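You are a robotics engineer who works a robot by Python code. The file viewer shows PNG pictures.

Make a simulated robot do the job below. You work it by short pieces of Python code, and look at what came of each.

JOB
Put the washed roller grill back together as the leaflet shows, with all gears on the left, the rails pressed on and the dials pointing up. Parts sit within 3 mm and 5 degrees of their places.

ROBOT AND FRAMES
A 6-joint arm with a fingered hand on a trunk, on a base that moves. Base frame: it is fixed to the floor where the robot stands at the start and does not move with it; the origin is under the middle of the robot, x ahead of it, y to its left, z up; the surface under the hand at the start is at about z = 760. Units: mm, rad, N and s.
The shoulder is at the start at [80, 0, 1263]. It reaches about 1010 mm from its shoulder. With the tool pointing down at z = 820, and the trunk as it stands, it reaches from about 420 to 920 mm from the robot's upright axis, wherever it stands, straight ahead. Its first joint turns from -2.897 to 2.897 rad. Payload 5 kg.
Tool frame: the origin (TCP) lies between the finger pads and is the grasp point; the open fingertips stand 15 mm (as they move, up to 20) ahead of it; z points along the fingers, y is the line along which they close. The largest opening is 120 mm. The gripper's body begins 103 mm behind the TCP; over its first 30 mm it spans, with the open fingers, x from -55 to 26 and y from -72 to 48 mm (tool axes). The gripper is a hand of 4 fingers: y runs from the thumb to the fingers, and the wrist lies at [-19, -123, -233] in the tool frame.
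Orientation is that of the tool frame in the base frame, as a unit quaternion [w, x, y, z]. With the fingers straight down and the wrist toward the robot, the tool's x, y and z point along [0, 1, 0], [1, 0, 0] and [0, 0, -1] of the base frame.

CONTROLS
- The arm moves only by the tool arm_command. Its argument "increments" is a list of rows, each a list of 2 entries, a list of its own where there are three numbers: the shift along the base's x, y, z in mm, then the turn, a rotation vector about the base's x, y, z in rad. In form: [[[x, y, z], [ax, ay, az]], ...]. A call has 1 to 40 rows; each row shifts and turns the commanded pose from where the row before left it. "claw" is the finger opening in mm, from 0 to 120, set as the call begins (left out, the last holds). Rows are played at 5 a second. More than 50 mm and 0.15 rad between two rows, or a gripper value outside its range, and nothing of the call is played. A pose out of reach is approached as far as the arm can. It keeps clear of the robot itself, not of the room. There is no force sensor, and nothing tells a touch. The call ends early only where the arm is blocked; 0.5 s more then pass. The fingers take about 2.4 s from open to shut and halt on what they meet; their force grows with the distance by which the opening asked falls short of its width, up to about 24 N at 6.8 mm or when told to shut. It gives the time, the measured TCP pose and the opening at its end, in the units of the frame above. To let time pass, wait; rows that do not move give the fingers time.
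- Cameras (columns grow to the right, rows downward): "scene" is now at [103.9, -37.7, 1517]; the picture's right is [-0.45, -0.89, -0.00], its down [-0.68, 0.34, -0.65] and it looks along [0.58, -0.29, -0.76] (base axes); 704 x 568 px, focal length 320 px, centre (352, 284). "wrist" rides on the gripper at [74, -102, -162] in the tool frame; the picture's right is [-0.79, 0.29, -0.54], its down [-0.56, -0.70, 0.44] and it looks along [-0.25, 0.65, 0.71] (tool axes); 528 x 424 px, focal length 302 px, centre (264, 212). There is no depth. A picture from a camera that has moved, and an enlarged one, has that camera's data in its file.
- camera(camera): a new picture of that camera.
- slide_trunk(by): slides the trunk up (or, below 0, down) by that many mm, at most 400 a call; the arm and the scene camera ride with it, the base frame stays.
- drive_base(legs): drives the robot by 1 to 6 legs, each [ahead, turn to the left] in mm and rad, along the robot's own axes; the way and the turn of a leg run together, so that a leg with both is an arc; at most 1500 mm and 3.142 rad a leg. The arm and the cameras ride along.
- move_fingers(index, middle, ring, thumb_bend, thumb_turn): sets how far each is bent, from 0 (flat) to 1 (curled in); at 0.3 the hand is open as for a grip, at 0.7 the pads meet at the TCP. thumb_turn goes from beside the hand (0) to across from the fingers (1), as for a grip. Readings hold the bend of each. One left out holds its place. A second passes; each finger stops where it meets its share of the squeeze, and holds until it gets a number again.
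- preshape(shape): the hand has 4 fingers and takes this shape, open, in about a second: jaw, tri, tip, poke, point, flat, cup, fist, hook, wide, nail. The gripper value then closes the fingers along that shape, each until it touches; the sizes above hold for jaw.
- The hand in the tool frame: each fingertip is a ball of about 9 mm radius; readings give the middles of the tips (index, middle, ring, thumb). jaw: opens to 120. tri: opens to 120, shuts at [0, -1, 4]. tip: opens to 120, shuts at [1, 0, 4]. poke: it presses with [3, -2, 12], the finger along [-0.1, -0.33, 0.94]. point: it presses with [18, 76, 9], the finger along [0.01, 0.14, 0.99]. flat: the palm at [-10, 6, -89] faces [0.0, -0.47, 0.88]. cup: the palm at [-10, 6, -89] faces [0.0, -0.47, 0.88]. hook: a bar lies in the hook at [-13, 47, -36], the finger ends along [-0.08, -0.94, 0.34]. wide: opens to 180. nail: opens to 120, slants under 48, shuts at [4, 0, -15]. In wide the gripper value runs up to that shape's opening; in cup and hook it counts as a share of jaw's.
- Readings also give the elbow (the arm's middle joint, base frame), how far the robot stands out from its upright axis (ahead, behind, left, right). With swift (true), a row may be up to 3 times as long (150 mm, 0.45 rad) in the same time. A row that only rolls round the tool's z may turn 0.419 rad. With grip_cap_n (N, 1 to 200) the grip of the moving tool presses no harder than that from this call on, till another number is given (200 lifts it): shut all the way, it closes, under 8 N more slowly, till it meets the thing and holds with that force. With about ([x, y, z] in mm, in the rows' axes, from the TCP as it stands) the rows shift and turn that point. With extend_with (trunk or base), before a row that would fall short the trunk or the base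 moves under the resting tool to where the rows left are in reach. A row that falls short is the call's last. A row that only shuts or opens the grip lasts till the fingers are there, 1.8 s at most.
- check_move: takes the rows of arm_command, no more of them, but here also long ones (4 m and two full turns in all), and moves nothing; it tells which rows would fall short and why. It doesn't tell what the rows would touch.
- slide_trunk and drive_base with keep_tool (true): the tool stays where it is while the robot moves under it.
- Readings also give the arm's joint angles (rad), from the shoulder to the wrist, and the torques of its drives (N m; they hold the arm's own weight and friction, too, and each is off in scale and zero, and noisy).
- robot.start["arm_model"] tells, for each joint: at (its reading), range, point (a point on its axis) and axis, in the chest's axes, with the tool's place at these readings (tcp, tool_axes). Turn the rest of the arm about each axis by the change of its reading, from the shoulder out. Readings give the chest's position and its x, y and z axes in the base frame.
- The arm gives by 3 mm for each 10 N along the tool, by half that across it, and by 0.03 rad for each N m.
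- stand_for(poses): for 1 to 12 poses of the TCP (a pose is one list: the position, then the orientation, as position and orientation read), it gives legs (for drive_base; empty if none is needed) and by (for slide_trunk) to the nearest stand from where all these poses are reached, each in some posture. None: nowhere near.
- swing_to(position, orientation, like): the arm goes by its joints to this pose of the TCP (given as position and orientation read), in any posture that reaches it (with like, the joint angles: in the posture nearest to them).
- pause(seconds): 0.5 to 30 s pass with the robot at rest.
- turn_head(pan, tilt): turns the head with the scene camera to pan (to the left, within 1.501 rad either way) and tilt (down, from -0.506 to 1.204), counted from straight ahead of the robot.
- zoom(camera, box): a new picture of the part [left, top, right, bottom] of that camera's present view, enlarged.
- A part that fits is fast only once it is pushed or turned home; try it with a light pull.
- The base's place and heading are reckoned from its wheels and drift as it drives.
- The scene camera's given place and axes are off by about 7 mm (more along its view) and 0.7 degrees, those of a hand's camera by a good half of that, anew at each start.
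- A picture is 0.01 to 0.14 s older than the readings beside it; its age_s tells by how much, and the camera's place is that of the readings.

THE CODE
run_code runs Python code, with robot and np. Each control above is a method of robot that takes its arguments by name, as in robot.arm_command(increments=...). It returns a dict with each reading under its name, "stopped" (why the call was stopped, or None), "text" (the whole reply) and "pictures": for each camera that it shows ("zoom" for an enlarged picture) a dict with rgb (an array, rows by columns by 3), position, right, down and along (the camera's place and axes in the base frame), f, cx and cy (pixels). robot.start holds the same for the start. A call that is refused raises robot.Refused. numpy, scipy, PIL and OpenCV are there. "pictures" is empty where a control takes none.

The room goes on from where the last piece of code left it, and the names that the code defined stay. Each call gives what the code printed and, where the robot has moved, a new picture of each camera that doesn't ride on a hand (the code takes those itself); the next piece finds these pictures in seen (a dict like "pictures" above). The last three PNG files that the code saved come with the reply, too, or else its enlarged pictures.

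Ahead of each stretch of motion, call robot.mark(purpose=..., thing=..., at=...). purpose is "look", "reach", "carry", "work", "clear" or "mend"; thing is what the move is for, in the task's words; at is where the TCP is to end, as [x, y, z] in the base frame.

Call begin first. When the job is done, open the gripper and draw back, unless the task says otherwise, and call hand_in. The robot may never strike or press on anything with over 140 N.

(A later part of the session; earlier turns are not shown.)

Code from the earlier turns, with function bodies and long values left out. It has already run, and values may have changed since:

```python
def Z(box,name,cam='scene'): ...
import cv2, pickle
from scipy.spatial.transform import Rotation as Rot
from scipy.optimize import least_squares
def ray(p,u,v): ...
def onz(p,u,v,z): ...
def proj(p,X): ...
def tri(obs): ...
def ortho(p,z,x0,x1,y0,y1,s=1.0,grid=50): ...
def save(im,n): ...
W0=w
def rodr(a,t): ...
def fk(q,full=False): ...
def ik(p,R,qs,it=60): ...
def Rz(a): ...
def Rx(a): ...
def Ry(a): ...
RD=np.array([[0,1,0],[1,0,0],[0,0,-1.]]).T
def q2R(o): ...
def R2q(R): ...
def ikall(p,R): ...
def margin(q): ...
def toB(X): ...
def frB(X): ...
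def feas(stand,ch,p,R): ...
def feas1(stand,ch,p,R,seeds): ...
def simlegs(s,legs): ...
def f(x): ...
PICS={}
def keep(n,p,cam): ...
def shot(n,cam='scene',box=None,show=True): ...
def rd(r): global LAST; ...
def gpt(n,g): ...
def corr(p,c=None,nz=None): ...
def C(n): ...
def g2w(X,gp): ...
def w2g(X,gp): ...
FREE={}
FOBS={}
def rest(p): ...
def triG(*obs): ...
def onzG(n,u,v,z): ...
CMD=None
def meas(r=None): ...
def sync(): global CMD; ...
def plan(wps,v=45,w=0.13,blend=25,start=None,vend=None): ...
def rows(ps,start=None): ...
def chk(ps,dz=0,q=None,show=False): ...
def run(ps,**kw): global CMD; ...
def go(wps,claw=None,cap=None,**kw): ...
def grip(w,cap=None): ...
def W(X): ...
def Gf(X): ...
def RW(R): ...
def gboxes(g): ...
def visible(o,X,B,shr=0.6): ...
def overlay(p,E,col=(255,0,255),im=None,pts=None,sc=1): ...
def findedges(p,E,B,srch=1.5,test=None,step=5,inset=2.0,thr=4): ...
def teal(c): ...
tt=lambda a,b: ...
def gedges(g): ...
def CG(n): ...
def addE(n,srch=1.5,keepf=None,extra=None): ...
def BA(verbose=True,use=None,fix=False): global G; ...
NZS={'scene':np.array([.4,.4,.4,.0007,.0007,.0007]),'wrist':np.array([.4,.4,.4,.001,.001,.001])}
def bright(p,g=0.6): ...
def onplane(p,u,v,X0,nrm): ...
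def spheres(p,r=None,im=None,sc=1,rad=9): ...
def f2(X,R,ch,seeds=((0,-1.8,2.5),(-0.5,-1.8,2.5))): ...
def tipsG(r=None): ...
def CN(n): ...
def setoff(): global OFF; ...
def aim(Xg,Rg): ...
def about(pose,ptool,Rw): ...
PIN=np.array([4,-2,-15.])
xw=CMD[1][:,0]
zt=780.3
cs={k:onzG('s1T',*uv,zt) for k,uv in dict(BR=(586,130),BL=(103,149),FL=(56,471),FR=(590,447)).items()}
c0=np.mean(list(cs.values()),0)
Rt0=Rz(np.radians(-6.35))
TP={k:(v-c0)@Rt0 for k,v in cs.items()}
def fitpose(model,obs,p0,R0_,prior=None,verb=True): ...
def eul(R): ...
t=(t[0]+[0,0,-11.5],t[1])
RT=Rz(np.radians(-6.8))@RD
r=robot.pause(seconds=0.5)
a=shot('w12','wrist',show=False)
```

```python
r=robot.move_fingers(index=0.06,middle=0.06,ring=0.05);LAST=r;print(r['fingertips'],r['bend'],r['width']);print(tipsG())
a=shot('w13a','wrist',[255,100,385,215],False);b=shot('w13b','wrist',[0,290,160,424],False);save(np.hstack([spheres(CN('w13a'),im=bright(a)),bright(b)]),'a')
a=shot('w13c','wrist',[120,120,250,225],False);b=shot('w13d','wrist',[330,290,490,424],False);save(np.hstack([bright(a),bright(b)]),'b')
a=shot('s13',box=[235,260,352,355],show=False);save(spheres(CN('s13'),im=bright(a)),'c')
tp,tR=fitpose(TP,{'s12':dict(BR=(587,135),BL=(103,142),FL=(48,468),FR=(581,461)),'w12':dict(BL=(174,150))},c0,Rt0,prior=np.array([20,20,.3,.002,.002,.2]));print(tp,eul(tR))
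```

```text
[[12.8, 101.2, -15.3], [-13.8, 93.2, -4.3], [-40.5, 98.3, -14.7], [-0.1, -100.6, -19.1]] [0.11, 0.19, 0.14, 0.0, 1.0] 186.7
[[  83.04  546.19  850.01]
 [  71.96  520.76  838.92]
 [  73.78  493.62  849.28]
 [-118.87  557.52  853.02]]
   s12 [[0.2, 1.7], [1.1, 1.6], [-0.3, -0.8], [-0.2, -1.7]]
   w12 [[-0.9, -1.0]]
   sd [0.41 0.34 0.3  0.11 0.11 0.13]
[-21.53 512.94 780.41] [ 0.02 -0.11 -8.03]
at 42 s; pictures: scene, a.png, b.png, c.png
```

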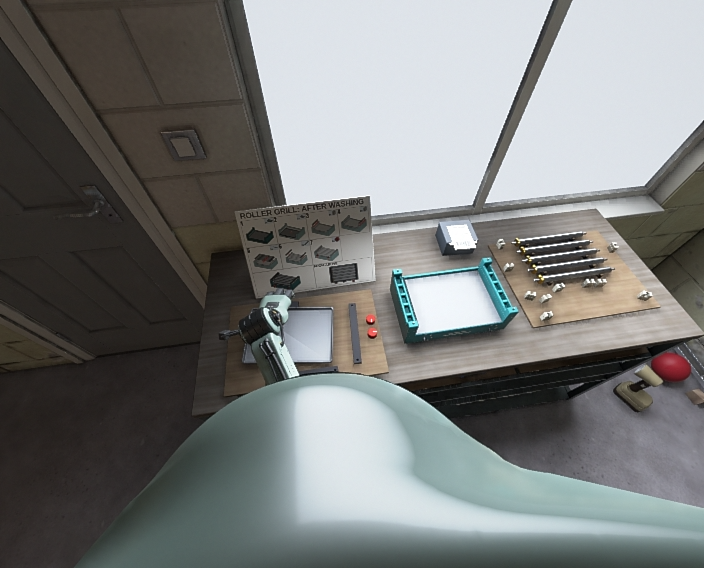

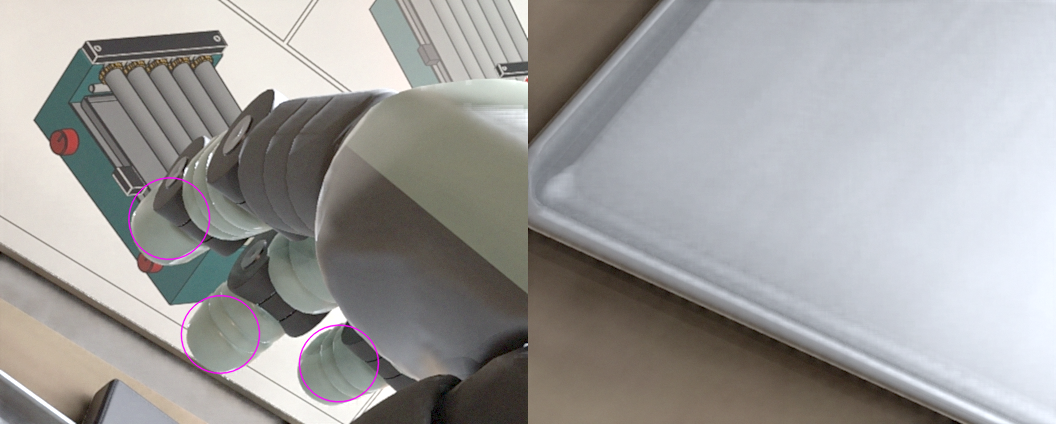

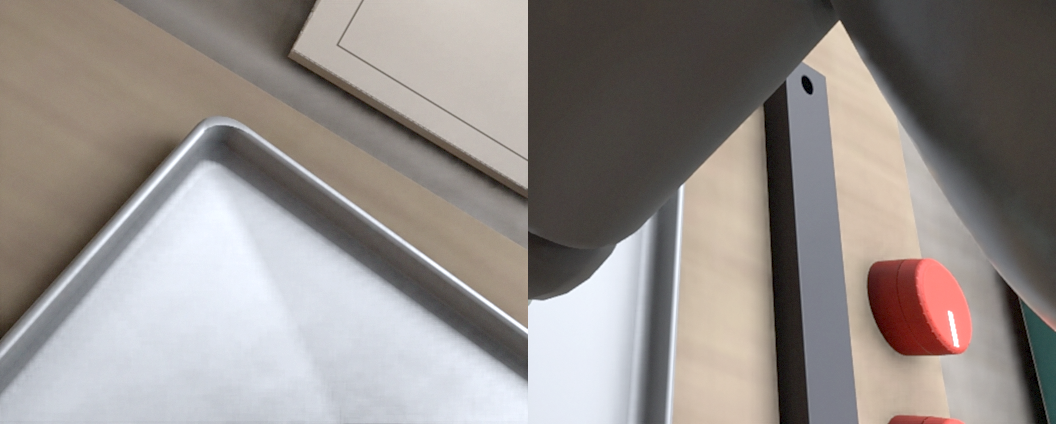

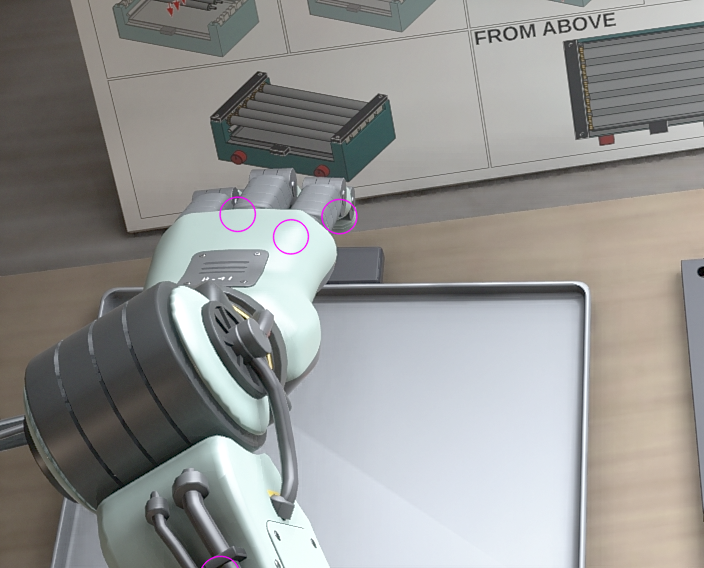

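```python
r=robot.pause(seconds=0.6);LAST=r;print(r['fingertips'],r['bend'],r['width']);print(tipsG())
a=shot('w14a','wrist',[255,100,385,215],False);save(spheres(CN('w14a'),im=cv2.resize(bright(a),None,fx=2,fy=2),sc=2),'a')
# tray outer lines from the wrist pictures (rim top level)
far=[onzG('w13c',*uv,780.3) for uv in[(245,124),(527,330)]];near=[onzG('w13b',*uv,779.5) for uv in[(20,230),(430,424)]]
print(far,near)
n_=Rz(np.radians(-8))@[1,0,0];print([x@n_ for x in far+near])
print([onzG('s12',*uv,780.3)@n_ for uv in[(400,134),(560,132),(380,462),(560,461)]])
```

```text
[[14.8, 107.4, -21.3], [-13.8, 101.8, -7.6], [-39.2, 106.3, -18.9], [-0.1, -100.6, -19.1]] [0.06, 0.14, 0.08, 0.0, 1.0] 192.8
[[  89.41  547.43  855.94]
 [  80.48  519.73  842.15]
 [  81.86  493.95  853.41]
 [-118.87  557.52  852.92]]
[array([ 91.65, 626.54, 780.3 ]), array([ 79.74, 546.57, 780.3 ])] [array([-96.99, 650.02, 779.5 ]), array([-108.59,  575.65,  779.5 ])]
[np.float64(3.5633520760034316), np.float64(2.900678771589166), np.float64(-186.512959161078), np.float64(-187.64590199574778)]
[np.float64(3.9455036477240752), np.float64(3.725235752675869), np.float64(-185.46036968858854), np.float64(-186.4295821083006)]
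at 42 s; pictures: scene, a.png
```

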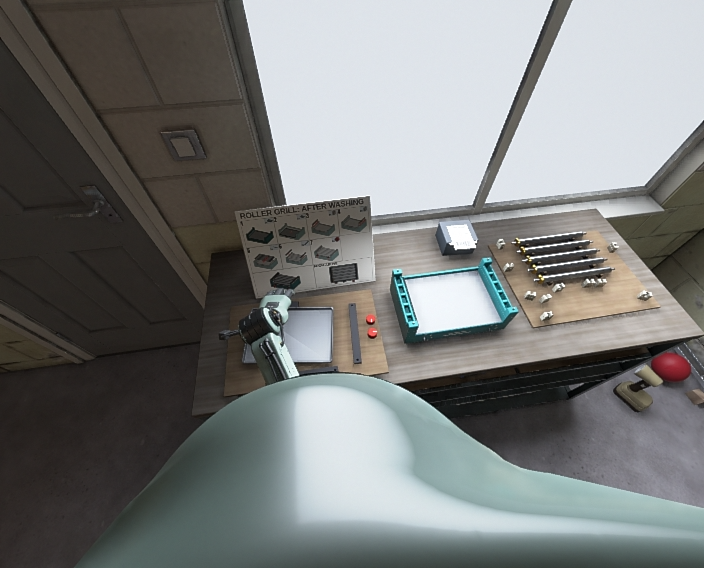

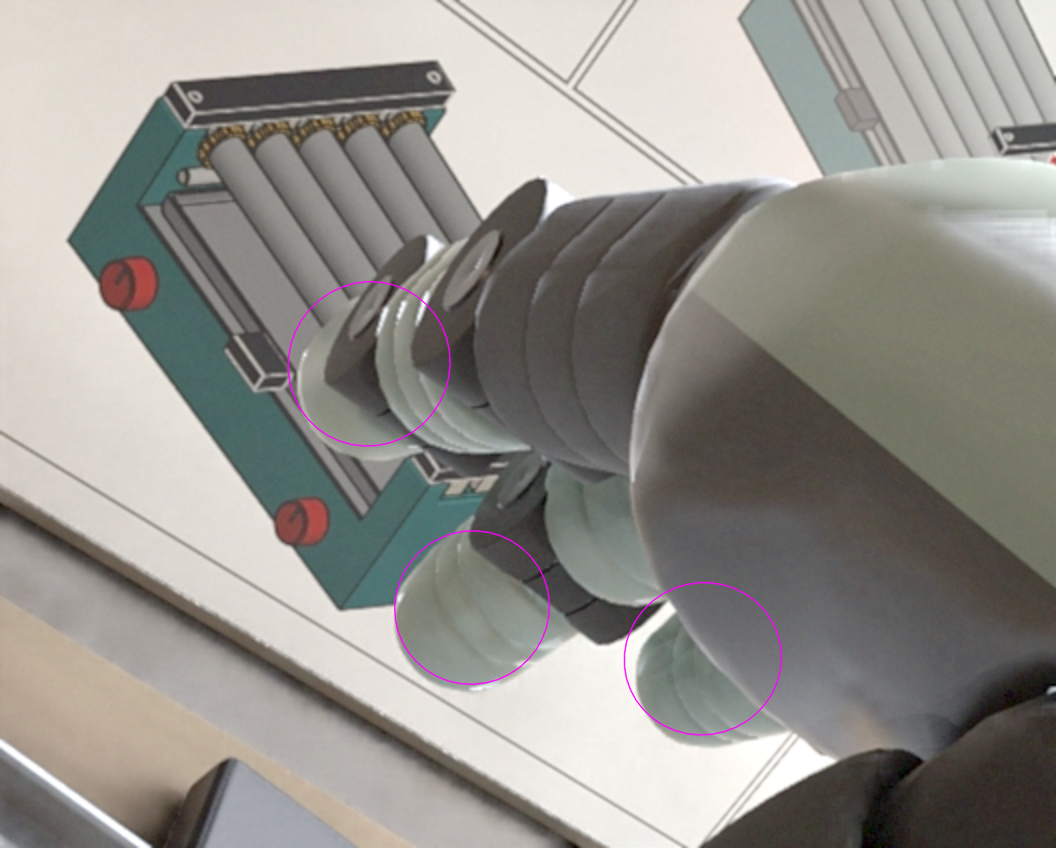

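```python
cp=np.array(LAST['chest position']);cR=np.array(LAST['chest axes']).T
TC=np.array([-21.5,513,0]);yawT=-8.0
for yaw,seeds in((172,((0,-1.8,-2.5),(0.5,-1.8,-2.5))),(-188,((0,-1.8,2.5),(-0.5,-1.8,2.5)))):
  for ch in(1380,1410,1441,1470,1500):
    R=Rz(np.radians(yaw))@RD
    qs=[f2(TC+R@[7,0,0]+[0,0,z],R,ch,seeds) for z in(774,800,830,870)]
    print(yaw,ch,[None if q is None else (round(margin(q),2),round(q[5],2),round(q[6],2)) for q in qs])
```

```text
172 1380 [None, None, None, None]
172 1410 [(np.float64(0.11), np.float64(-1.9), np.float64(-2.83)), None, None, None]
172 1441 [None, (np.float64(0.14), np.float64(-1.87), np.float64(-2.83)), None, None]
172 1470 [None, None, (np.float64(0.13), np.float64(-1.88), np.float64(-2.83)), None]
172 1500 [None, None, None, (np.float64(0.07), np.float64(-1.93), np.float64(-2.82))]
-188 1380 [None, None, None, None]
-188 1410 [None, None, None, None]
-188 1441 [None, None, None, None]
-188 1470 [None, None, None, None]
-188 1500 [None, None, None, None]
at 42 s; pictures: none, as the robot has not moved
```

```python
R=Rz(np.radians(172))@RD
for ch in(1410,1416,1422,1428,1434):
    qs=[f2(TC+R@[7,0,0]+[0,0,z],R,ch,((0,-1.8,-2.5),(0.5,-1.8,-2.5))) for z in(768,774,785,797,805)]
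    print(ch,[None if q is None else (round(float(margin(q)),2),round(float(q[3]),2),round(float(q[5]),2)) for q in qs])
for dv,du in((0,30),(-60,0),(-60,30)):
  cp0=cp.copy();cp=cp0+RW(np.eye(3))@[du,dv,0]
  for ch in(1420,1440,1460):
    qs=[f2(TC+R@[7,0,0]+[0,0,z],R,ch,((0,-1.8,-2.5),(0.5,-1.8,-2.5))) for z in(768,774,785,797,805)]
    print(du,dv,ch,[None if q is None else round(float(margin(q)),2) for q in qs])
  cp=cp0
```

```text
1410 [(0.15, 0.47, -1.86), (0.11, 0.53, -1.9), (0.05, 0.62, -1.96), None, None]
1416 [(0.16, 0.39, -1.81), (0.15, 0.47, -1.86), (0.08, 0.57, -1.93), (0.02, 0.66, -1.99), None]
1422 [(0.14, 0.19, -1.7), (0.16, 0.39, -1.81), (0.11, 0.52, -1.89), (0.05, 0.62, -1.96), (0.01, 0.67, -2.0)]
1428 [None, (0.14, 0.19, -1.7), (0.15, 0.46, -1.85), (0.08, 0.57, -1.93), (0.04, 0.63, -1.97)]
1434 [None, None, (0.16, 0.37, -1.8), (0.11, 0.52, -1.89), (0.07, 0.59, -1.94)]
30 0 1420 [0.04, 0.02, None, None, None]
30 0 1440 [0.14, 0.11, 0.05, 0.0, None]
30 0 1460 [0.15, 0.16, 0.16, 0.09, 0.05]
0 -60 1420 [None, None, None, 0.14, 0.09]
0 -60 1440 [None, None, None, None, None]
0 -60 1460 [None, None, None, None, None]
30 -60 1420 [0.12, 0.09, 0.04, None, None]
30 -60 1440 [0.24, 0.21, 0.14, 0.08, 0.04]
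30 -60 1460 [None, None, 0.23, 0.19, 0.14]
at 42 s; pictures: none, as the robot has not moved
```

```python
robot.mark(purpose='mend',thing='tray',at=W([-21,507,776]).tolist())
r=robot.preshape(shape='wide');LAST=r
r=robot.slide_trunk(by=-19);rd(r);CMD=(CMD[0]+[0,0,-19],CMD[1]);print(meas()[0]-CMD[0]);setoff()
RG_=Rz(np.radians(172))@RD;TG=TC+RG_@[7,0,0]
wp=[aim(TC+[0,15,812],Rz(np.radians(55))@RD),aim(TC+[0,0,803],Rz(np.radians(115))@RD),aim(TG+[0,0,793],RG_)]
ps=plan(wp,blend=20,w=0.145);q,bad=chk(ps);t=robot.check_move(increments=rows(ps))['text'];print(t)
if not bad and t.startswith('every'):
    r=run(ps,claw=132.);print(r['bend'],Gf(meas()[0]));print(tipsG())
    a=shot('w15','wrist',show=False);save(spheres(CN('w15'),im=cv2.resize(bright(a),None,fx=2,fy=2),sc=2),'a');shot('s15',box=[235,285,352,380])
```

```text
stopped None t 44.0 pos [903.1, 144.3, 815.6] w 179.5 q [-0.325, 0.035, 0.0, 1.738, -0.305, -1.197, 0.51]
[3.89 0.11 0.15]
rows 24 bad [] min margin 0.06 max step 0.21 elbow z 1017 q end [-0.14  0.73  0.    0.6   0.2  -1.95 -2.82]
every row is in reach
fingertips at the last pose, as now bent (base frame): [[794.0, 146.0, 813.0], [803.0, 166.0, 813.0], [812.0, 185.0, 817.0], [972.0, 60.0, 812.0]]
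stopped None t 49.1 pos [884.4, 106.5, 794.6] w 133.1 q [-0.136, 0.756, 0.0, 0.55, 0.19, -1.934, -2.822]
  err [ 3.5  -1.2   1.75] [0.5 4.3 1.3] tips [[9.2, 73.9, 1.1], [-13.9, 74.7, 0.7], [-34.9, 75.5, -3.0], [-0.9, -74.3, -1.1]]
[0.28, 0.28, 0.27, 0.38, 0.98] [-22.39 504.7  794.6 ]
[[-96.86 505.61 794.19]
 [-94.52 528.6  794.45]
 [-92.43 549.54 798.02]
 [ 51.35 495.52 795.06]]
at 49 s; pictures: scene, a.png, s15.png
```

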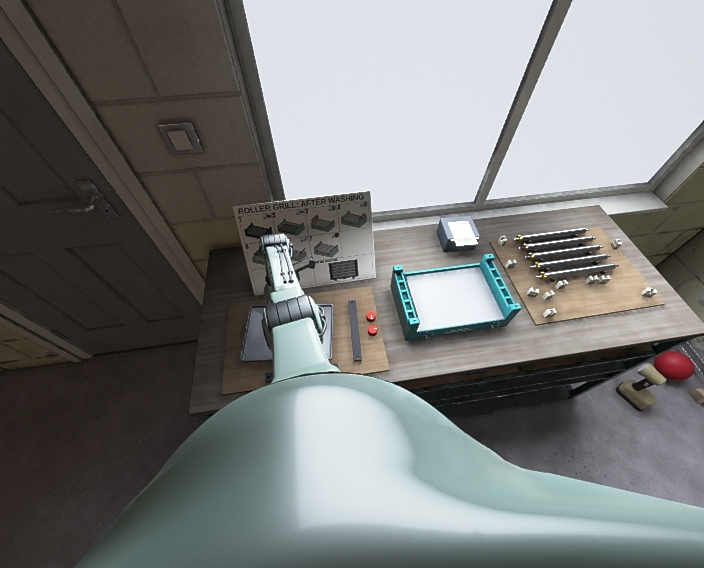

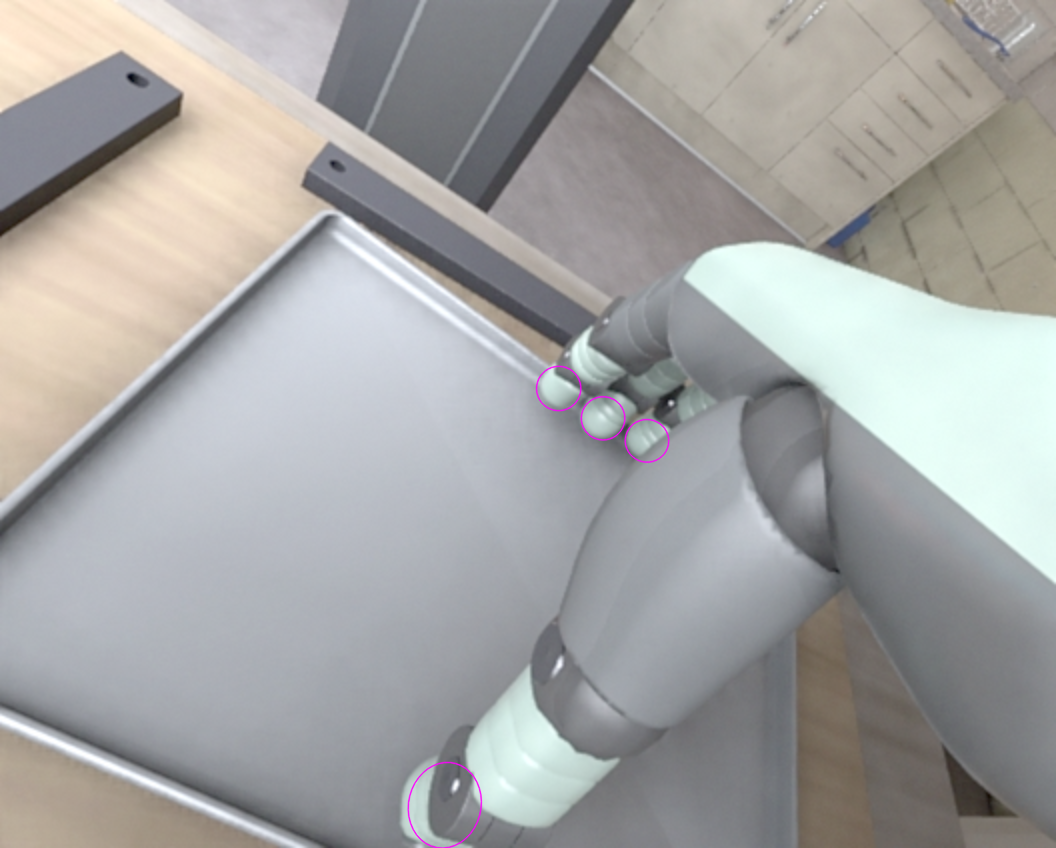

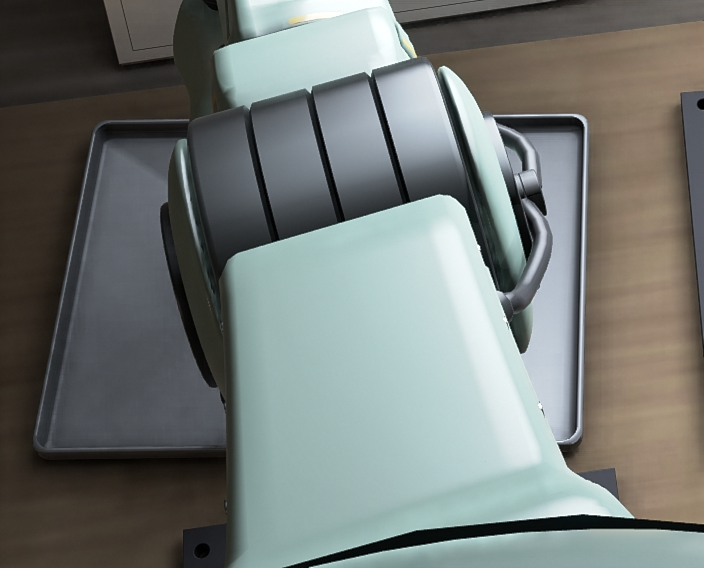

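```python
a=shot('w15a','wrist',[35,10,215,150],False);b=shot('w15b','wrist',[200,140,340,250],False);save(np.hstack([bright(a),spheres(CN('w15b'),im=bright(b))]),'a')
c=shot('w15c','wrist',[100,330,260,424],False);save(spheres(CN('w15c'),im=bright(c)),'b')
print(proj(CG('w15a'),FREE['hole1']),onzG('ZD',257,473,780.3),proj(CG('w15a'),onzG('ZD',257,473,780.3)))
```

```text
[386.88 219.49] [-137.72  318.03  780.3 ] [90.35 95.38]
at 49 s; pictures: a.png, b.png
```

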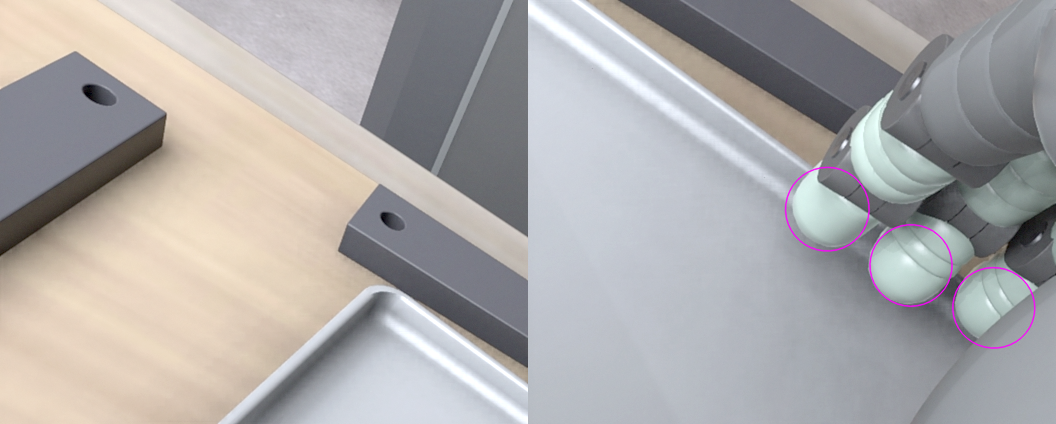

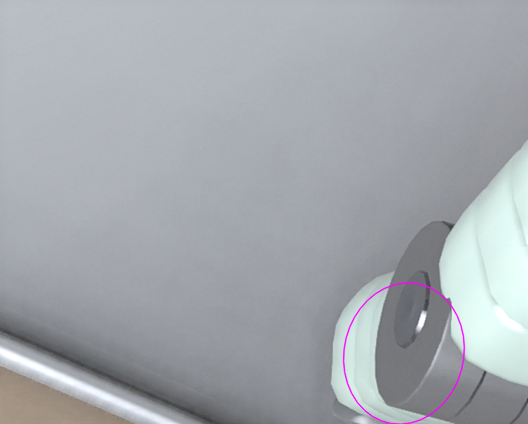

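```python
_shot=shot
def shot(n,cam='scene',box=None,show=True):
    p=_shot(n,cam,box,show);p['last']=LAST;p['cmd']=CMD;return p
for n in('w15','w15a','w15b'): PICS[n]['last']=LAST
FOBS['w15a']=dict(hole1=(392,221),hole4=(99,95));FOBS['ZD']['hole4']=(257,473);FREE['hole4']=np.array([-137.7,318,780.3])
NZS['wrist']=np.array([.8,.8,.8,.002,.002,.002]);BA(1)
setoff()
r=go([aim(TG+[0,0,780],RG_)],v=8,claw=139);print(Gf(meas()[0]));print(tipsG())
t=aim(TG+[0,0,776.5],RG_);ps=plan([t],v=1.6)+[t]*2
r=run(ps,claw=162.);print(Gf(meas()[0]),r['bend'],r['joint torques']);print(tipsG())
a=shot('w16a','wrist',[200,130,350,250],False);b=shot('w16b','wrist',[130,330,280,424],False);save(np.hstack([bright(a),bright(b)]),'a')
```

```text
scene [-0.41  2.18 -9.79] [-11.2  -6.4  -5.6] sd [1.69 1.9  2.53] [1.2 1.7 1.9]
wrist [ 0.53 -0.15  1.77] [-2.1  1.   6. ] sd [1.4  1.51 2.08] [1.9 1.8 1.9]
a=150.3 b=94.8 wi=13.3 wo=13.9 pi=8.8 po=9.1 zp=879.3 zpin=887.1 zf=821.5 zb=769.0 shy=104.8 shz=793.2 shx=114.1 zw=863.7 wp=8.5 td=6.4 pitch=35.9 bw=97.8 zbw=835.8 ch=0.5 ws=13.1 bw2=104.4 | sd zp 2.9 a 0.41
0 [ 723.42 -380.01] -20.47 sd [1.43 1.03]
1 [ 730.81 -373.79] -20.26 sd [1.36 1.06]
rows 4 bad [] min margin 0.07 max step 0.04 elbow z 1144 q end [-0.14  0.75  0.    0.52  0.2  -1.88 -2.83]
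stopped None t 50.5 pos [883.5, 110.1, 781.8] w 139.2 q [-0.136, 0.782, 0.0, 0.461, 0.199, -1.864, -2.831]
  err [2.03 0.15 3.55] [4.7 9.1 3.2] tips [[8.2, 77.8, -2.0], [-13.3, 78.4, -1.4], [-35.0, 78.3, -5.0], [-0.6, -78.6, -3.2]]
[-24.32 506.82 781.8 ]
[[-102.49  509.38  784.27]
 [-100.14  530.76  783.7 ]
 [ -97.04  552.23  787.33]
 [  53.64  496.62  784.52]]
stopped None t 53.0 pos [885.3, 109.6, 776.2] w 157.9 q [-0.136, 0.801, 0.0, 0.407, 0.197, -1.829, -2.836]
  err [ 3.83 -0.35  1.45] [ 4.   6.3 -1.3] tips [[8.5, 85.0, -7.5], [-14.8, 85.0, -8.8], [-34.8, 91.3, -14.1], [-0.3, -80.5, -4.7]]
[-22.45 506.98 776.2 ] [0.23, 0.23, 0.18, 0.04, 1.0] [-0.3, 21.54, -1.01, 6.96, 0.21, -0.55, -0.03]
[[-107.78  510.59  783.97]
 [-104.47  533.65  785.32]
 [-107.86  554.33  790.68]
 [  57.29  495.86  780.62]]
at 53 s; pictures: scene, a.png
```

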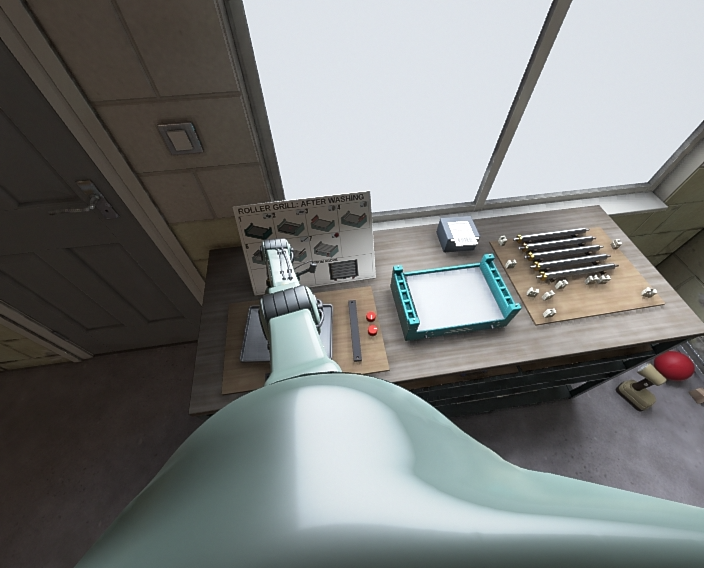

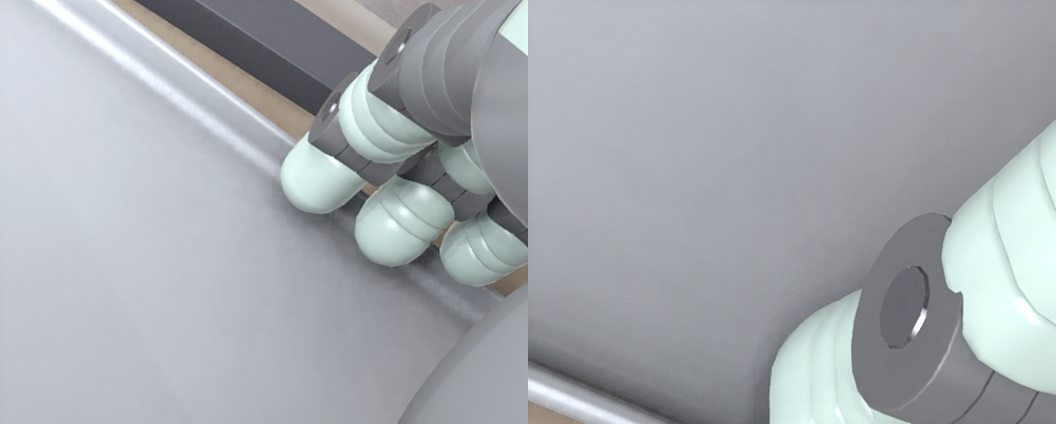

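```python
xw=CMD[1][:,0]
t=about(CMD,[0,-80,-5],rodr(xw,np.radians(1.3)));print((t[0]+t[1]@[0,85,-8]-CMD[0]-CMD[1]@[0,85,-8]))
r=run(plan([t],w=0.015)+[t]);print(tipsG(),r['joint torques'])
robot.mark(purpose='carry',thing='tray',at=W([0,0,828]).tolist())
r=go([(CMD[0]+[0,0,12],None)],v=5);print(Gf(meas()[0]),r['bend'],r['joint torques']);print(tipsG())
a=shot('w17a','wrist',[200,130,350,250],False);b=shot('w17b','wrist',[130,330,280,424],False);save(np.hstack([bright(a),bright(b)]),'a')
shot('s17',box=[235,285,352,380]);shot('w17','wrist')
```

```text
[-0.01  0.01 -3.74]
stopped None t 54.1 pos [884.0, 108.9, 777.0] w 160.1 q [-0.136, 0.777, 0.0, 0.461, 0.197, -1.852, -2.834]
  err [ 2.41 -0.99  4.07] [11.7 19.8 -1.3] tips [[6.9, 84.6, -7.7], [-14.8, 85.0, -8.8], [-34.8, 91.3, -14.1], [0.4, -81.0, -4.1]]
[[-108.19  511.01  784.36]
 [-105.51  532.55  785.52]
 [-108.94  553.23  790.84]
 [  56.68  493.99  781.4 ]] [-1.08, 20.13, -1.18, 5.92, 0.01, -0.59, -0.11]
rows 5 bad [] min margin 0.07 max step 0.11 elbow z 1134 q end [-0.14  0.7   0.    0.65  0.2  -1.94 -2.81]
stopped None t 55.6 pos [885.2, 108.8, 785.4] w 163.1 q [-0.136, 0.721, 0.0, 0.606, 0.197, -1.922, -2.815]
  err [ 3.61 -1.09  0.47] [ 3.7  5.7 -1.3] tips [[7.7, 89.3, -11.1], [-14.4, 89.4, -10.0], [-34.8, 91.3, -14.1], [-1.1, -92.4, -10.7]]
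[-22.27 506.19 785.4 ] [0.21, 0.21, 0.18, 0.0, 1.0] [-0.96, 22.18, -0.73, 6.71, 0.24, -1.25, -0.07]
[[-111.96  511.23  794.71]
 [-108.91  533.12  793.65]
 [-107.98  553.59  797.76]
 [  69.12  494.2   797.94]]
at 56 s; pictures: scene, a.png, s17.png, w17.png
```

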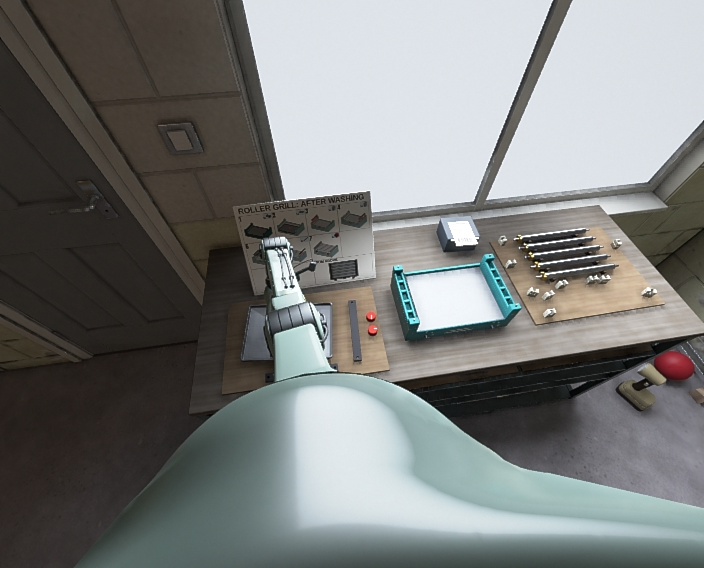

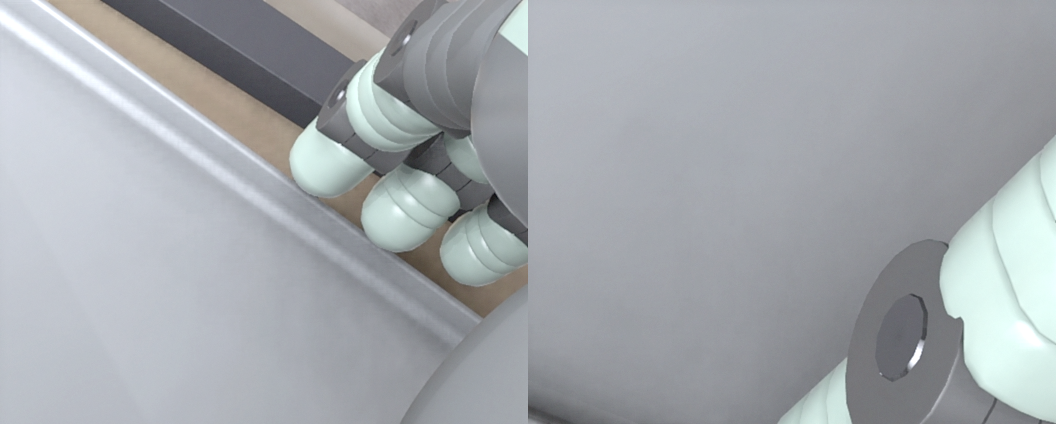

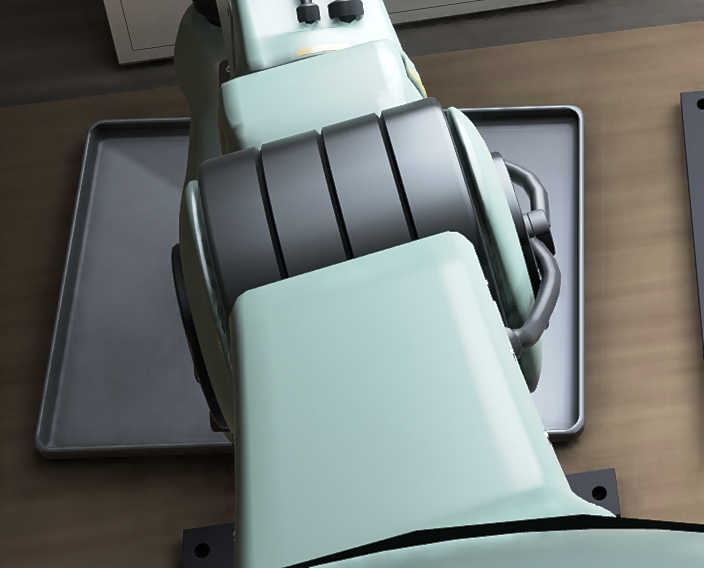

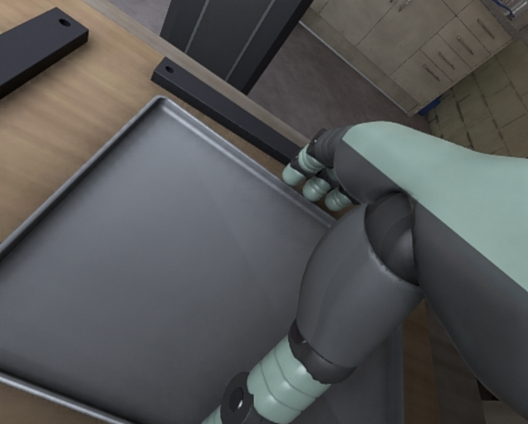

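```python
prs=[(W0,robot.start)]+[(PICS[n],PICS[n]['last']) for n in('w15','w16a','w17a')]
def camtool(prs):
    ps=[];Rs=[]
    for p,r in prs:
        P_,R_=meas(r);ps.append(R_.T@(p['position']-P_));Rs.append(R_.T@np.array([p['right'],p['down'],p['along']]).T)
    return np.array(ps),Rot.from_matrix(Rs)
ps_,Rs_=camtool(prs);print(ps_,np.round((Rs_*Rs_.mean().inv()).as_rotvec()*1000,1))
CT=(np.array([73.6,-102,-162.2]),Rs_.mean().as_matrix());print(CT[1].T)
def CTool(n):
    q=dict(PICS[n]);q['position']=CT[0];q['right'],q['down'],q['along']=CT[1].T;return corr(q)
idx=[('w3a',(255,5),(12.6,32.2,4.8)),('w6',(221,17.5),(10.9,8.1,4.4)),('w9',(272,9),(6,18.7,-14)),('w10',(285,22.5),(4.7,18.8,-13.6)),('w14a',(184,156),(14.8,107.4,-21.3)),('w15b',(314,148),(9.2,73.9,1.1)),('w16a',(331,107),(8.5,85,-7.5)),('w17a',(340,95),(7.7,89.3,-11.1))]
thb=[('W0',(231.3,355),(.2,-69.2,1.7)),('w4a',(242.5,227.5),(-1.6,-35.7,3.5)),('w5',(194,306),(0,-23.3,3.3)),('w6',(214,242.5),(.4,-11.4,4.4)),('w7',(194,384),(1.7,-31,-16.2)),('w15c',(410,308),(-.9,-74.3,-1.1)),('w16b',(374,306),(-.3,-80.5,-4.7)),('w17b',(372,336),(-1.1,-92.4,-10.7))]
for D,sg in((idx,1),(thb,-1)):
    def res(x):
        L,h,k=x[:3];o=[]
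        for (n,uv,t),s in zip(D,x[3:]):
            X=np.array(t)+[h+k*np.sin(s),sg*L*np.sin(s),-L*np.cos(s)];p=CTool(n);o.append((proj(p,X)-uv)*np.linalg.norm(X-p['position'])/p['f'])
        return np.r_[np.concatenate(o),(h-10)/2,k/3]
    r_=least_squares(res,np.r_[18,10,0,np.full(len(D),.4)]);print('L,h,k',r_.x[:3],'rms',np.sqrt((r_.fun**2).mean()))
    for d,s in zip(D,r_.x[3:]): print('  ',d[0],d[2],'slant %.0f'%np.degrees(s))
```

```text
[[  72.71 -101.61 -162.9 ]
 [  74.18 -101.8  -162.6 ]
 [  74.67 -100.83 -161.6 ]
 [  73.91 -102.66 -163.55]] [[-0.4 -0.9 -1.8]
 [ 0.1  2.3 -0.8]
 [-0.1 -0.6  3.9]
 [ 0.4 -0.8 -1.2]]
[[-0.79  0.29 -0.54]
 [-0.56 -0.7   0.44]
 [-0.25  0.65  0.71]]
L,h,k [17.63  9.4   1.56] rms 0.5926239877913506
   w3a (12.6, 32.2, 4.8) slant 24
   w6 (10.9, 8.1, 4.4) slant 41
   w9 (6, 18.7, -14) slant 72
   w10 (4.7, 18.8, -13.6) slant 62
   w14a (14.8, 107.4, -21.3) slant -44
   w15b (9.2, 73.9, 1.1) slant -9
   w16a (8.5, 85, -7.5) slant 2
   w17a (7.7, 89.3, -11.1) slant -7
L,h,k [33.44 14.3  -0.11] rms 1.0868375768306062
   W0 (0.2, -69.2, 1.7) slant -12
   w4a (-1.6, -35.7, 3.5) slant 23
   w5 (0, -23.3, 3.3) slant 26
   w6 (0.4, -11.4, 4.4) slant 29
   w7 (1.7, -31, -16.2) slant 60
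   w15c (-0.9, -74.3, -1.1) slant 3
   w16b (-0.3, -80.5, -4.7) slant -8
   w17b (-1.1, -92.4, -10.7) slant -24
at 56 s; pictures: none, as the robot has not moved
```

```python
zm=769.0;zb_=763.0
print('mat front',[onzG('ZT2',*uv,zm) for uv in[(2,541),(700,487)]],[onzG('w15a',*uv,zm) for uv in[(130,8),(520,243)]])
print('bench front',[onzG('w15a',*uv,zb_) for uv in[(185,2),(520,226)]],onzG('S0',77,347,zb_),onzG('s1full',192,415,zb_))
print('mat left',[onzG('ZT2',*uv,zm) for uv in[(70,100),(2,250)]],onzG('S0',114,331,zm),onzG('s1full',224,396,zm),onzG('s1full',229,306,zm))
print('bench left back',onzG('s1full',212,254,zb_))
h2=triG(('ZT2',166,468),('s1T',210,564))[0];print(FREE['hole1'],h2,FREE['hole3'],FREE['hole4'])
print('rail1 corners',[onzG('w15a',*uv,780.5) for uv in[(379,184),(348,229)]],'rail2',[onzG('w15a',*uv,780.3) for uv in[(76,52),(166,114)]])
tp,tR=fitpose(TP,{'s17':dict(BR=(579,109),BL=(91,124),FL=(39,451),FR=(579,434)),'w17':dict(FR=(161,97))},c0,Rt0,prior=np.array([20,20,.3,.002,.002,.2]));print(tp,eul(tR))
def ikG(X,R,ch,dbase=(0,0),seeds=None):
    c=cp+RW(np.eye(3))@[dbase[0],dbase[1],0];pc=cR.T@(W(X)-[c[0],c[1],ch]);so=[q for q in ikall(pc,cR.T@RW(R)) if q[5]<0]
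    return max(so,key=margin) if so else None
def fm(q): return ' --- ' if q is None else '%.2f/%.1f'%(margin(q),q[1])
for ch in(1422,1460,1500,1540):
    print(ch,'rail',fm(ikG([-157,482,765],RD,ch)),fm(ikG([-50,742,760],Rz(1.57)@RD,ch)),'handle',fm(ikG([88,500,765],Rz(1.45)@RD,ch)),fm(ikG([88,500,765],Rz(1.45-np.pi)@RD,ch)),
      'cw',[fm(ikG(np.array([-85,520,765])+Rz(a)@[108,0,0],Rz(a+np.pi/2)@RD,ch)) for a in(0,-1,-2,-2.6,-np.pi)],fm(ikG([-258,520,765],Rz(-np.pi/2)@RD,ch)))
    print('      ccw',[fm(ikG(np.array([-85,520,765])+Rz(a)@[108,0,0],Rz(a-np.pi/2)@RD,ch)) for a in(0,1,2,2.6,np.pi)],fm(ikG([-258,520,765],Rz(np.pi/2)@RD,ch)))
```

```text
mat front [array([-181.89,  649.69,  769.  ]), array([-185.1 ,  327.46,  769.  ])] [array([-192.29,  297.57,  769.  ]), array([-201.82,  421.28,  769.  ])]
bench front [array([-219.04,  300.57,  763.  ]), array([-219.15,  418.68,  763.  ])] [-221.57  788.02  763.  ] [-218.28  792.52  763.  ]
mat left [array([116.97, 706.87, 769.  ]), array([  4.5 , 708.51, 769.  ])] [-184.58  703.72  769.  ] [-181.47  706.7   769.  ] [119.24 710.91 769.  ]
bench left back [367.74 790.92 763.  ]
[-158.33  387.55  781.27] [-156.57  576.74  781.19] [ 51.64 304.02 780.42] [-138.06  317.76  781.15]
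rail1 corners [array([-170.77,  378.79,  780.5 ]), array([-145.78,  379.64,  780.5 ])] rail2 [array([-148.56,  306.58,  780.3 ]), array([-146.59,  329.8 ,  780.3 ])]
   s17 [[0.5, 1.3], [-0.3, 0.7], [-1.2, -0.7], [-0.2, -1.1]]
   w17 [[-1.6, -1.5]]
   sd [0.39 0.32 0.28 0.11 0.11 0.13]
[-17.49 513.76 780.2 ] [-0.02 -0.1  -7.07]
1422 rail 0.62/-0.3 0.76/0.4 handle 0.55/0.7  ---  cw ['0.53/0.5', '0.86/0.0', '0.67/-0.3', '0.37/-0.2', ' --- ']  --- 
      ccw ['0.31/0.5', '0.65/0.2', '0.77/-0.2', '0.72/-0.2', '0.38/-0.1'] 0.39/-0.3
1460 rail 0.74/-0.3 0.87/0.4 handle  ---   ---  cw ['0.65/0.5', '0.96/0.0', '0.79/-0.3', '0.46/-0.2', '0.09/0.0'] 0.03/-0.1
      ccw ['0.45/0.6', '0.74/0.2', '0.89/-0.2', '0.84/-0.2', '0.46/-0.1'] 0.48/-0.3
1500 rail 0.84/-0.3 0.63/0.5 handle  ---   ---  cw ['0.38/0.6', '1.07/0.1', '0.91/-0.2', '0.56/-0.2', '0.20/0.0'] 0.13/-0.1
      ccw [' --- ', '0.85/0.2', '1.02/-0.1', '0.97/-0.2', '0.56/-0.1'] 0.57/-0.2
1540 rail 0.88/-0.3  ---  handle  ---   ---  cw [' --- ', '1.11/0.1', '0.94/-0.2', '0.65/-0.1', '0.32/0.1'] 0.25/-0.0
      ccw [' --- ', '0.87/0.3', '1.06/-0.1', '1.00/-0.1', '0.66/-0.0'] 0.66/-0.2
at 56 s; pictures: none, as the robot has not moved
```

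```python
def RB(yaw,pitch=0):   # thumb on top, fingers below, pointing along yaw, pitch up
    R=np.array([[0,-1,0],[0,0,-1],[1,0,0.]]).T;R[:,0]=np.cross(R[:,1],R[:,2]);return Rz(np.radians(yaw))@Ry(np.radians(-pitch))@R
print(RB(0))
def ikG2(X,R,ch,dbase=(0,0)):
    c=cp+RW(np.eye(3))@[dbase[0],dbase[1],0];pc=cR.T@(W(X)-[c[0],c[1],ch]);return ikall(pc,cR.T@RW(R))
def fm2(so): return '|'.join('%.2f(%.1f %.1f %.1f %.1f)'%(margin(q),q[1],q[4],q[5],q[6]) for q in so) or '---'
for db in((-170,-60),(-250,-100)):
  for ch in(1300,1422):
    print(db,ch,'drag',[fm(ikG(X,Rz(a)@RD,ch,db)) for X,a in(([-130,422,765],-.43),([-178,464,765],-1.03),([-193,520,765],-1.57),([-268,520,765],-1.57))])
    for yaw in(0,-30,30):
      print('   yaw',yaw)
      for X in([-265,520,775],[-280,260,830],[-310,0,828],[-180,0,828]): print('      ',X,fm2(ikG2(X,RB(yaw,10),ch,db)))
```

```text
[[ 0.  0.  1.]
 [-1.  0.  0.]
 [ 0. -1.  0.]]
(-170, -60) 1300 drag ['0.57/0.2', '0.19/0.3', ' --- ', ' --- ']
   yaw 0
       [-265, 520, 775] 0.72(-0.3 -1.0 -1.0 -1.9)|0.71(-0.3 2.1 1.0 1.2)
       [-280, 260, 830] 0.40(-0.5 0.6 -0.6 2.5)|0.32(-0.5 -2.5 0.6 -0.7)
       [-310, 0, 828] 0.67(-0.1 1.0 -1.3 1.9)|0.67(-0.1 -2.1 1.3 -1.3)
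       [-180, 0, 828] 0.91(0.1 0.9 -1.1 2.1)|0.65(0.1 -2.2 1.1 -1.1)
   yaw -30
       [-265, 520, 775] 0.48(0.0 -1.1 -1.5 -1.6)|0.48(0.0 2.0 1.5 1.5)
       [-280, 260, 830] 0.45(-0.4 -0.9 -1.0 -2.1)|0.45(-0.4 2.2 1.0 1.1)
       [-310, 0, 828] 0.43(-0.3 0.5 -0.7 2.6)|0.23(-0.3 -2.6 0.7 -0.6)
       [-180, 0, 828] ---
   yaw 30
       [-265, 520, 775] 0.25(-0.4 0.3 -0.4 2.7)|0.07(-0.4 -2.8 0.4 -0.4)
       [-280, 260, 830] 0.55(-0.3 1.1 -1.4 1.8)|0.55(-0.3 -2.1 1.4 -1.3)
       [-310, 0, 828] 0.20(0.2 1.1 -1.8 1.6)|0.20(0.2 -2.0 1.8 -1.6)
       [-180, 0, 828] 0.44(0.4 1.1 -1.6 1.6)|0.44(0.4 -2.0 1.6 -1.5)
(-170, -60) 1422 drag ['0.89/0.2', '0.47/0.2', '0.22/0.5', '0.08/0.3']
   yaw 0
       [-265, 520, 775] 0.95(-0.2 -1.3 -0.8 -1.5)|0.95(-0.2 1.9 0.8 1.6)
       [-280, 260, 830] 0.67(-0.5 1.0 -0.4 2.0)|0.67(-0.5 -2.1 0.4 -1.2)
       [-310, 0, 828] 0.84(-0.1 1.1 -1.2 1.5)|0.84(-0.1 -2.0 1.2 -1.6)
       [-180, 0, 828] 1.12(0.1 1.1 -0.9 1.7)|0.86(0.1 -2.0 0.9 -1.5)
   yaw -30
       [-265, 520, 775] 0.65(0.1 -1.1 -1.4 -1.2)|0.65(0.1 2.0 1.4 1.9)
       [-280, 260, 830] 0.77(-0.4 -1.1 -0.8 -1.7)|0.77(-0.4 2.0 0.8 1.5)
       [-310, 0, 828] 0.85(-0.3 0.9 -0.4 2.2)|0.59(-0.3 -2.3 0.4 -1.0)
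       [-180, 0, 828] 0.11(-0.0 0.2 -0.3 2.9)
   yaw 30
       [-265, 520, 775] 0.82(-0.3 1.1 -0.2 2.0)|0.82(-0.3 -2.0 0.2 -1.2)
       [-280, 260, 830] 0.72(-0.3 1.1 -1.3 1.5)|0.73(-0.3 -2.0 1.3 -1.7)
       [-310, 0, 828] 0.39(0.3 1.1 -1.6 1.2)|0.39(0.3 -2.1 1.6 -1.9)
       [-180, 0, 828] 0.59(0.5 1.1 -1.4 1.2)|0.59(0.5 -2.0 1.4 -2.0)
(-250, -100) 1300 drag ['0.65/0.4', '0.29/0.5', '0.09/0.8', ' --- ']
   yaw 0
       [-265, 520, 775] 0.90(-0.1 -0.9 -0.9 -2.0)|0.65(-0.1 2.2 0.9 1.1)
       [-280, 260, 830] 0.02(-0.4 0.1 -0.6 3.0)
       [-310, 0, 828] 0.74(-0.1 0.9 -1.1 2.0)|0.66(-0.1 -2.2 1.1 -1.1)
       [-180, 0, 828] 0.81(0.1 0.8 -0.9 2.2)|0.54(0.1 -2.3 0.9 -0.9)
   yaw -30
       [-265, 520, 775] 0.59(0.2 -1.1 -1.4 -1.6)|0.59(0.2 2.0 1.4 1.5)
       [-280, 260, 830] 0.62(-0.2 -0.9 -1.1 -2.1)|0.62(-0.2 2.2 1.1 1.1)
       [-310, 0, 828] ---
       [-180, 0, 828] 0.07(0.1 -0.2 -0.6 -2.9)
   yaw 30
       [-265, 520, 775] 0.15(-0.2 0.3 -0.5 2.9)
       [-280, 260, 830] 0.62(-0.2 1.0 -1.2 2.0)|0.62(-0.2 -2.2 1.2 -1.2)
       [-310, 0, 828] 0.37(0.2 1.1 -1.6 1.7)|0.37(0.2 -2.0 1.6 -1.5)
       [-180, 0, 828] 0.60(0.4 1.1 -1.4 1.7)|0.60(0.4 -2.1 1.4 -1.5)
(-250, -100) 1422 drag ['0.98/0.4', '0.60/0.5', ' --- ', '0.26/0.6']
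   yaw 0
       [-265, 520, 775] 1.15(0.0 -1.3 -0.7 -1.5)|0.99(0.0 1.9 0.7 1.6)
       [-280, 260, 830] 0.21(-0.3 0.3 -0.3 2.8)|0.04(-0.3 -2.8 0.3 -0.3)
       [-310, 0, 828] 1.08(-0.0 1.1 -0.9 1.7)|0.85(-0.0 -2.0 0.9 -1.5)
       [-180, 0, 828] 1.10(0.2 1.1 -0.7 1.8)|0.85(0.2 -2.0 0.7 -1.4)
   yaw -30
       [-265, 520, 775] 0.63(0.4 -1.2 -1.2 -1.1)|0.63(0.4 1.9 1.2 2.0)
       [-280, 260, 830] 0.97(-0.2 -1.1 -0.9 -1.7)|0.84(-0.2 2.0 0.9 1.4)
       [-310, 0, 828] 0.05(-0.2 0.2 -0.3 2.9)
       [-180, 0, 828] 0.32(0.1 -0.4 -0.3 -2.7)|0.14(0.1 2.7 0.3 0.5)
   yaw 30
       [-265, 520, 775] 0.74(-0.1 0.8 -0.2 2.3)|0.55(-0.1 -2.3 0.2 -0.9)
       [-280, 260, 830] 0.98(-0.2 1.1 -1.0 1.6)|0.86(-0.2 -2.0 1.0 -1.5)
       [-310, 0, 828] 0.55(0.3 1.1 -1.5 1.3)|0.55(0.3 -2.0 1.5 -1.8)
       [-180, 0, 828] 0.41(0.6 1.2 -1.2 1.2)|0.41(0.6 -1.9 1.2 -2.0)
at 56 s; pictures: none, as the robot has not moved
```

```python
robot.mark(purpose='reach',thing='rail',at=W([-158,482,767]).tolist())
OFF=(np.array([3.3,-.5,.5]),np.eye(3))
RR1=Rz(np.radians(-.5))@RD@Rx(np.radians(-1.2))
wp=[aim([-24,505,800],Rz(np.radians(165))@RD),aim([-70,497,822],Rz(np.radians(95))@RD),aim([-158.5,480,812],RR1)]
ps=plan(wp,blend=25,w=0.145);q,bad=chk(ps);t=robot.check_move(increments=rows(ps+plan([aim([-158.5,480,765],RR1)],start=ps[-1])))['text'];print(t)
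if not bad and t.startswith('every'):
    r=run(ps,claw=120.)
    r=robot.preshape(shape='nail');LAST=r;setoff()
    r=go([aim([-158.5,480,790],RR1)],v=5,claw=36);print(tipsG())
    a=shot('w18','wrist',show=False);save(spheres(CN('w18'),im=cv2.resize(bright(a),None,fx=2,fy=2),sc=2),'a')
```

```text
rows 23 bad [] min margin 0.00 max step 0.23 elbow z 1013 q end [-0.23 -0.37  0.    2.1  -0.19 -1.08  0.31]
would fall short: row 20, 21, 22, 23, 25 (row 20: the arm would meet the robot's body; short by 6.0 mm and 0.105 rad; the last pose is in reach with the trunk moved by -200.0 mm; with extend_with the robot looks for a place from which the rows are in reach)
fingertips at the last pose, as now bent (base frame): [[834.0, 107.0, 778.0], [825.0, 86.0, 777.0], [820.0, 66.0, 781.0], [661.0, 163.0, 774.0]]
at 56 s; pictures: scene
```

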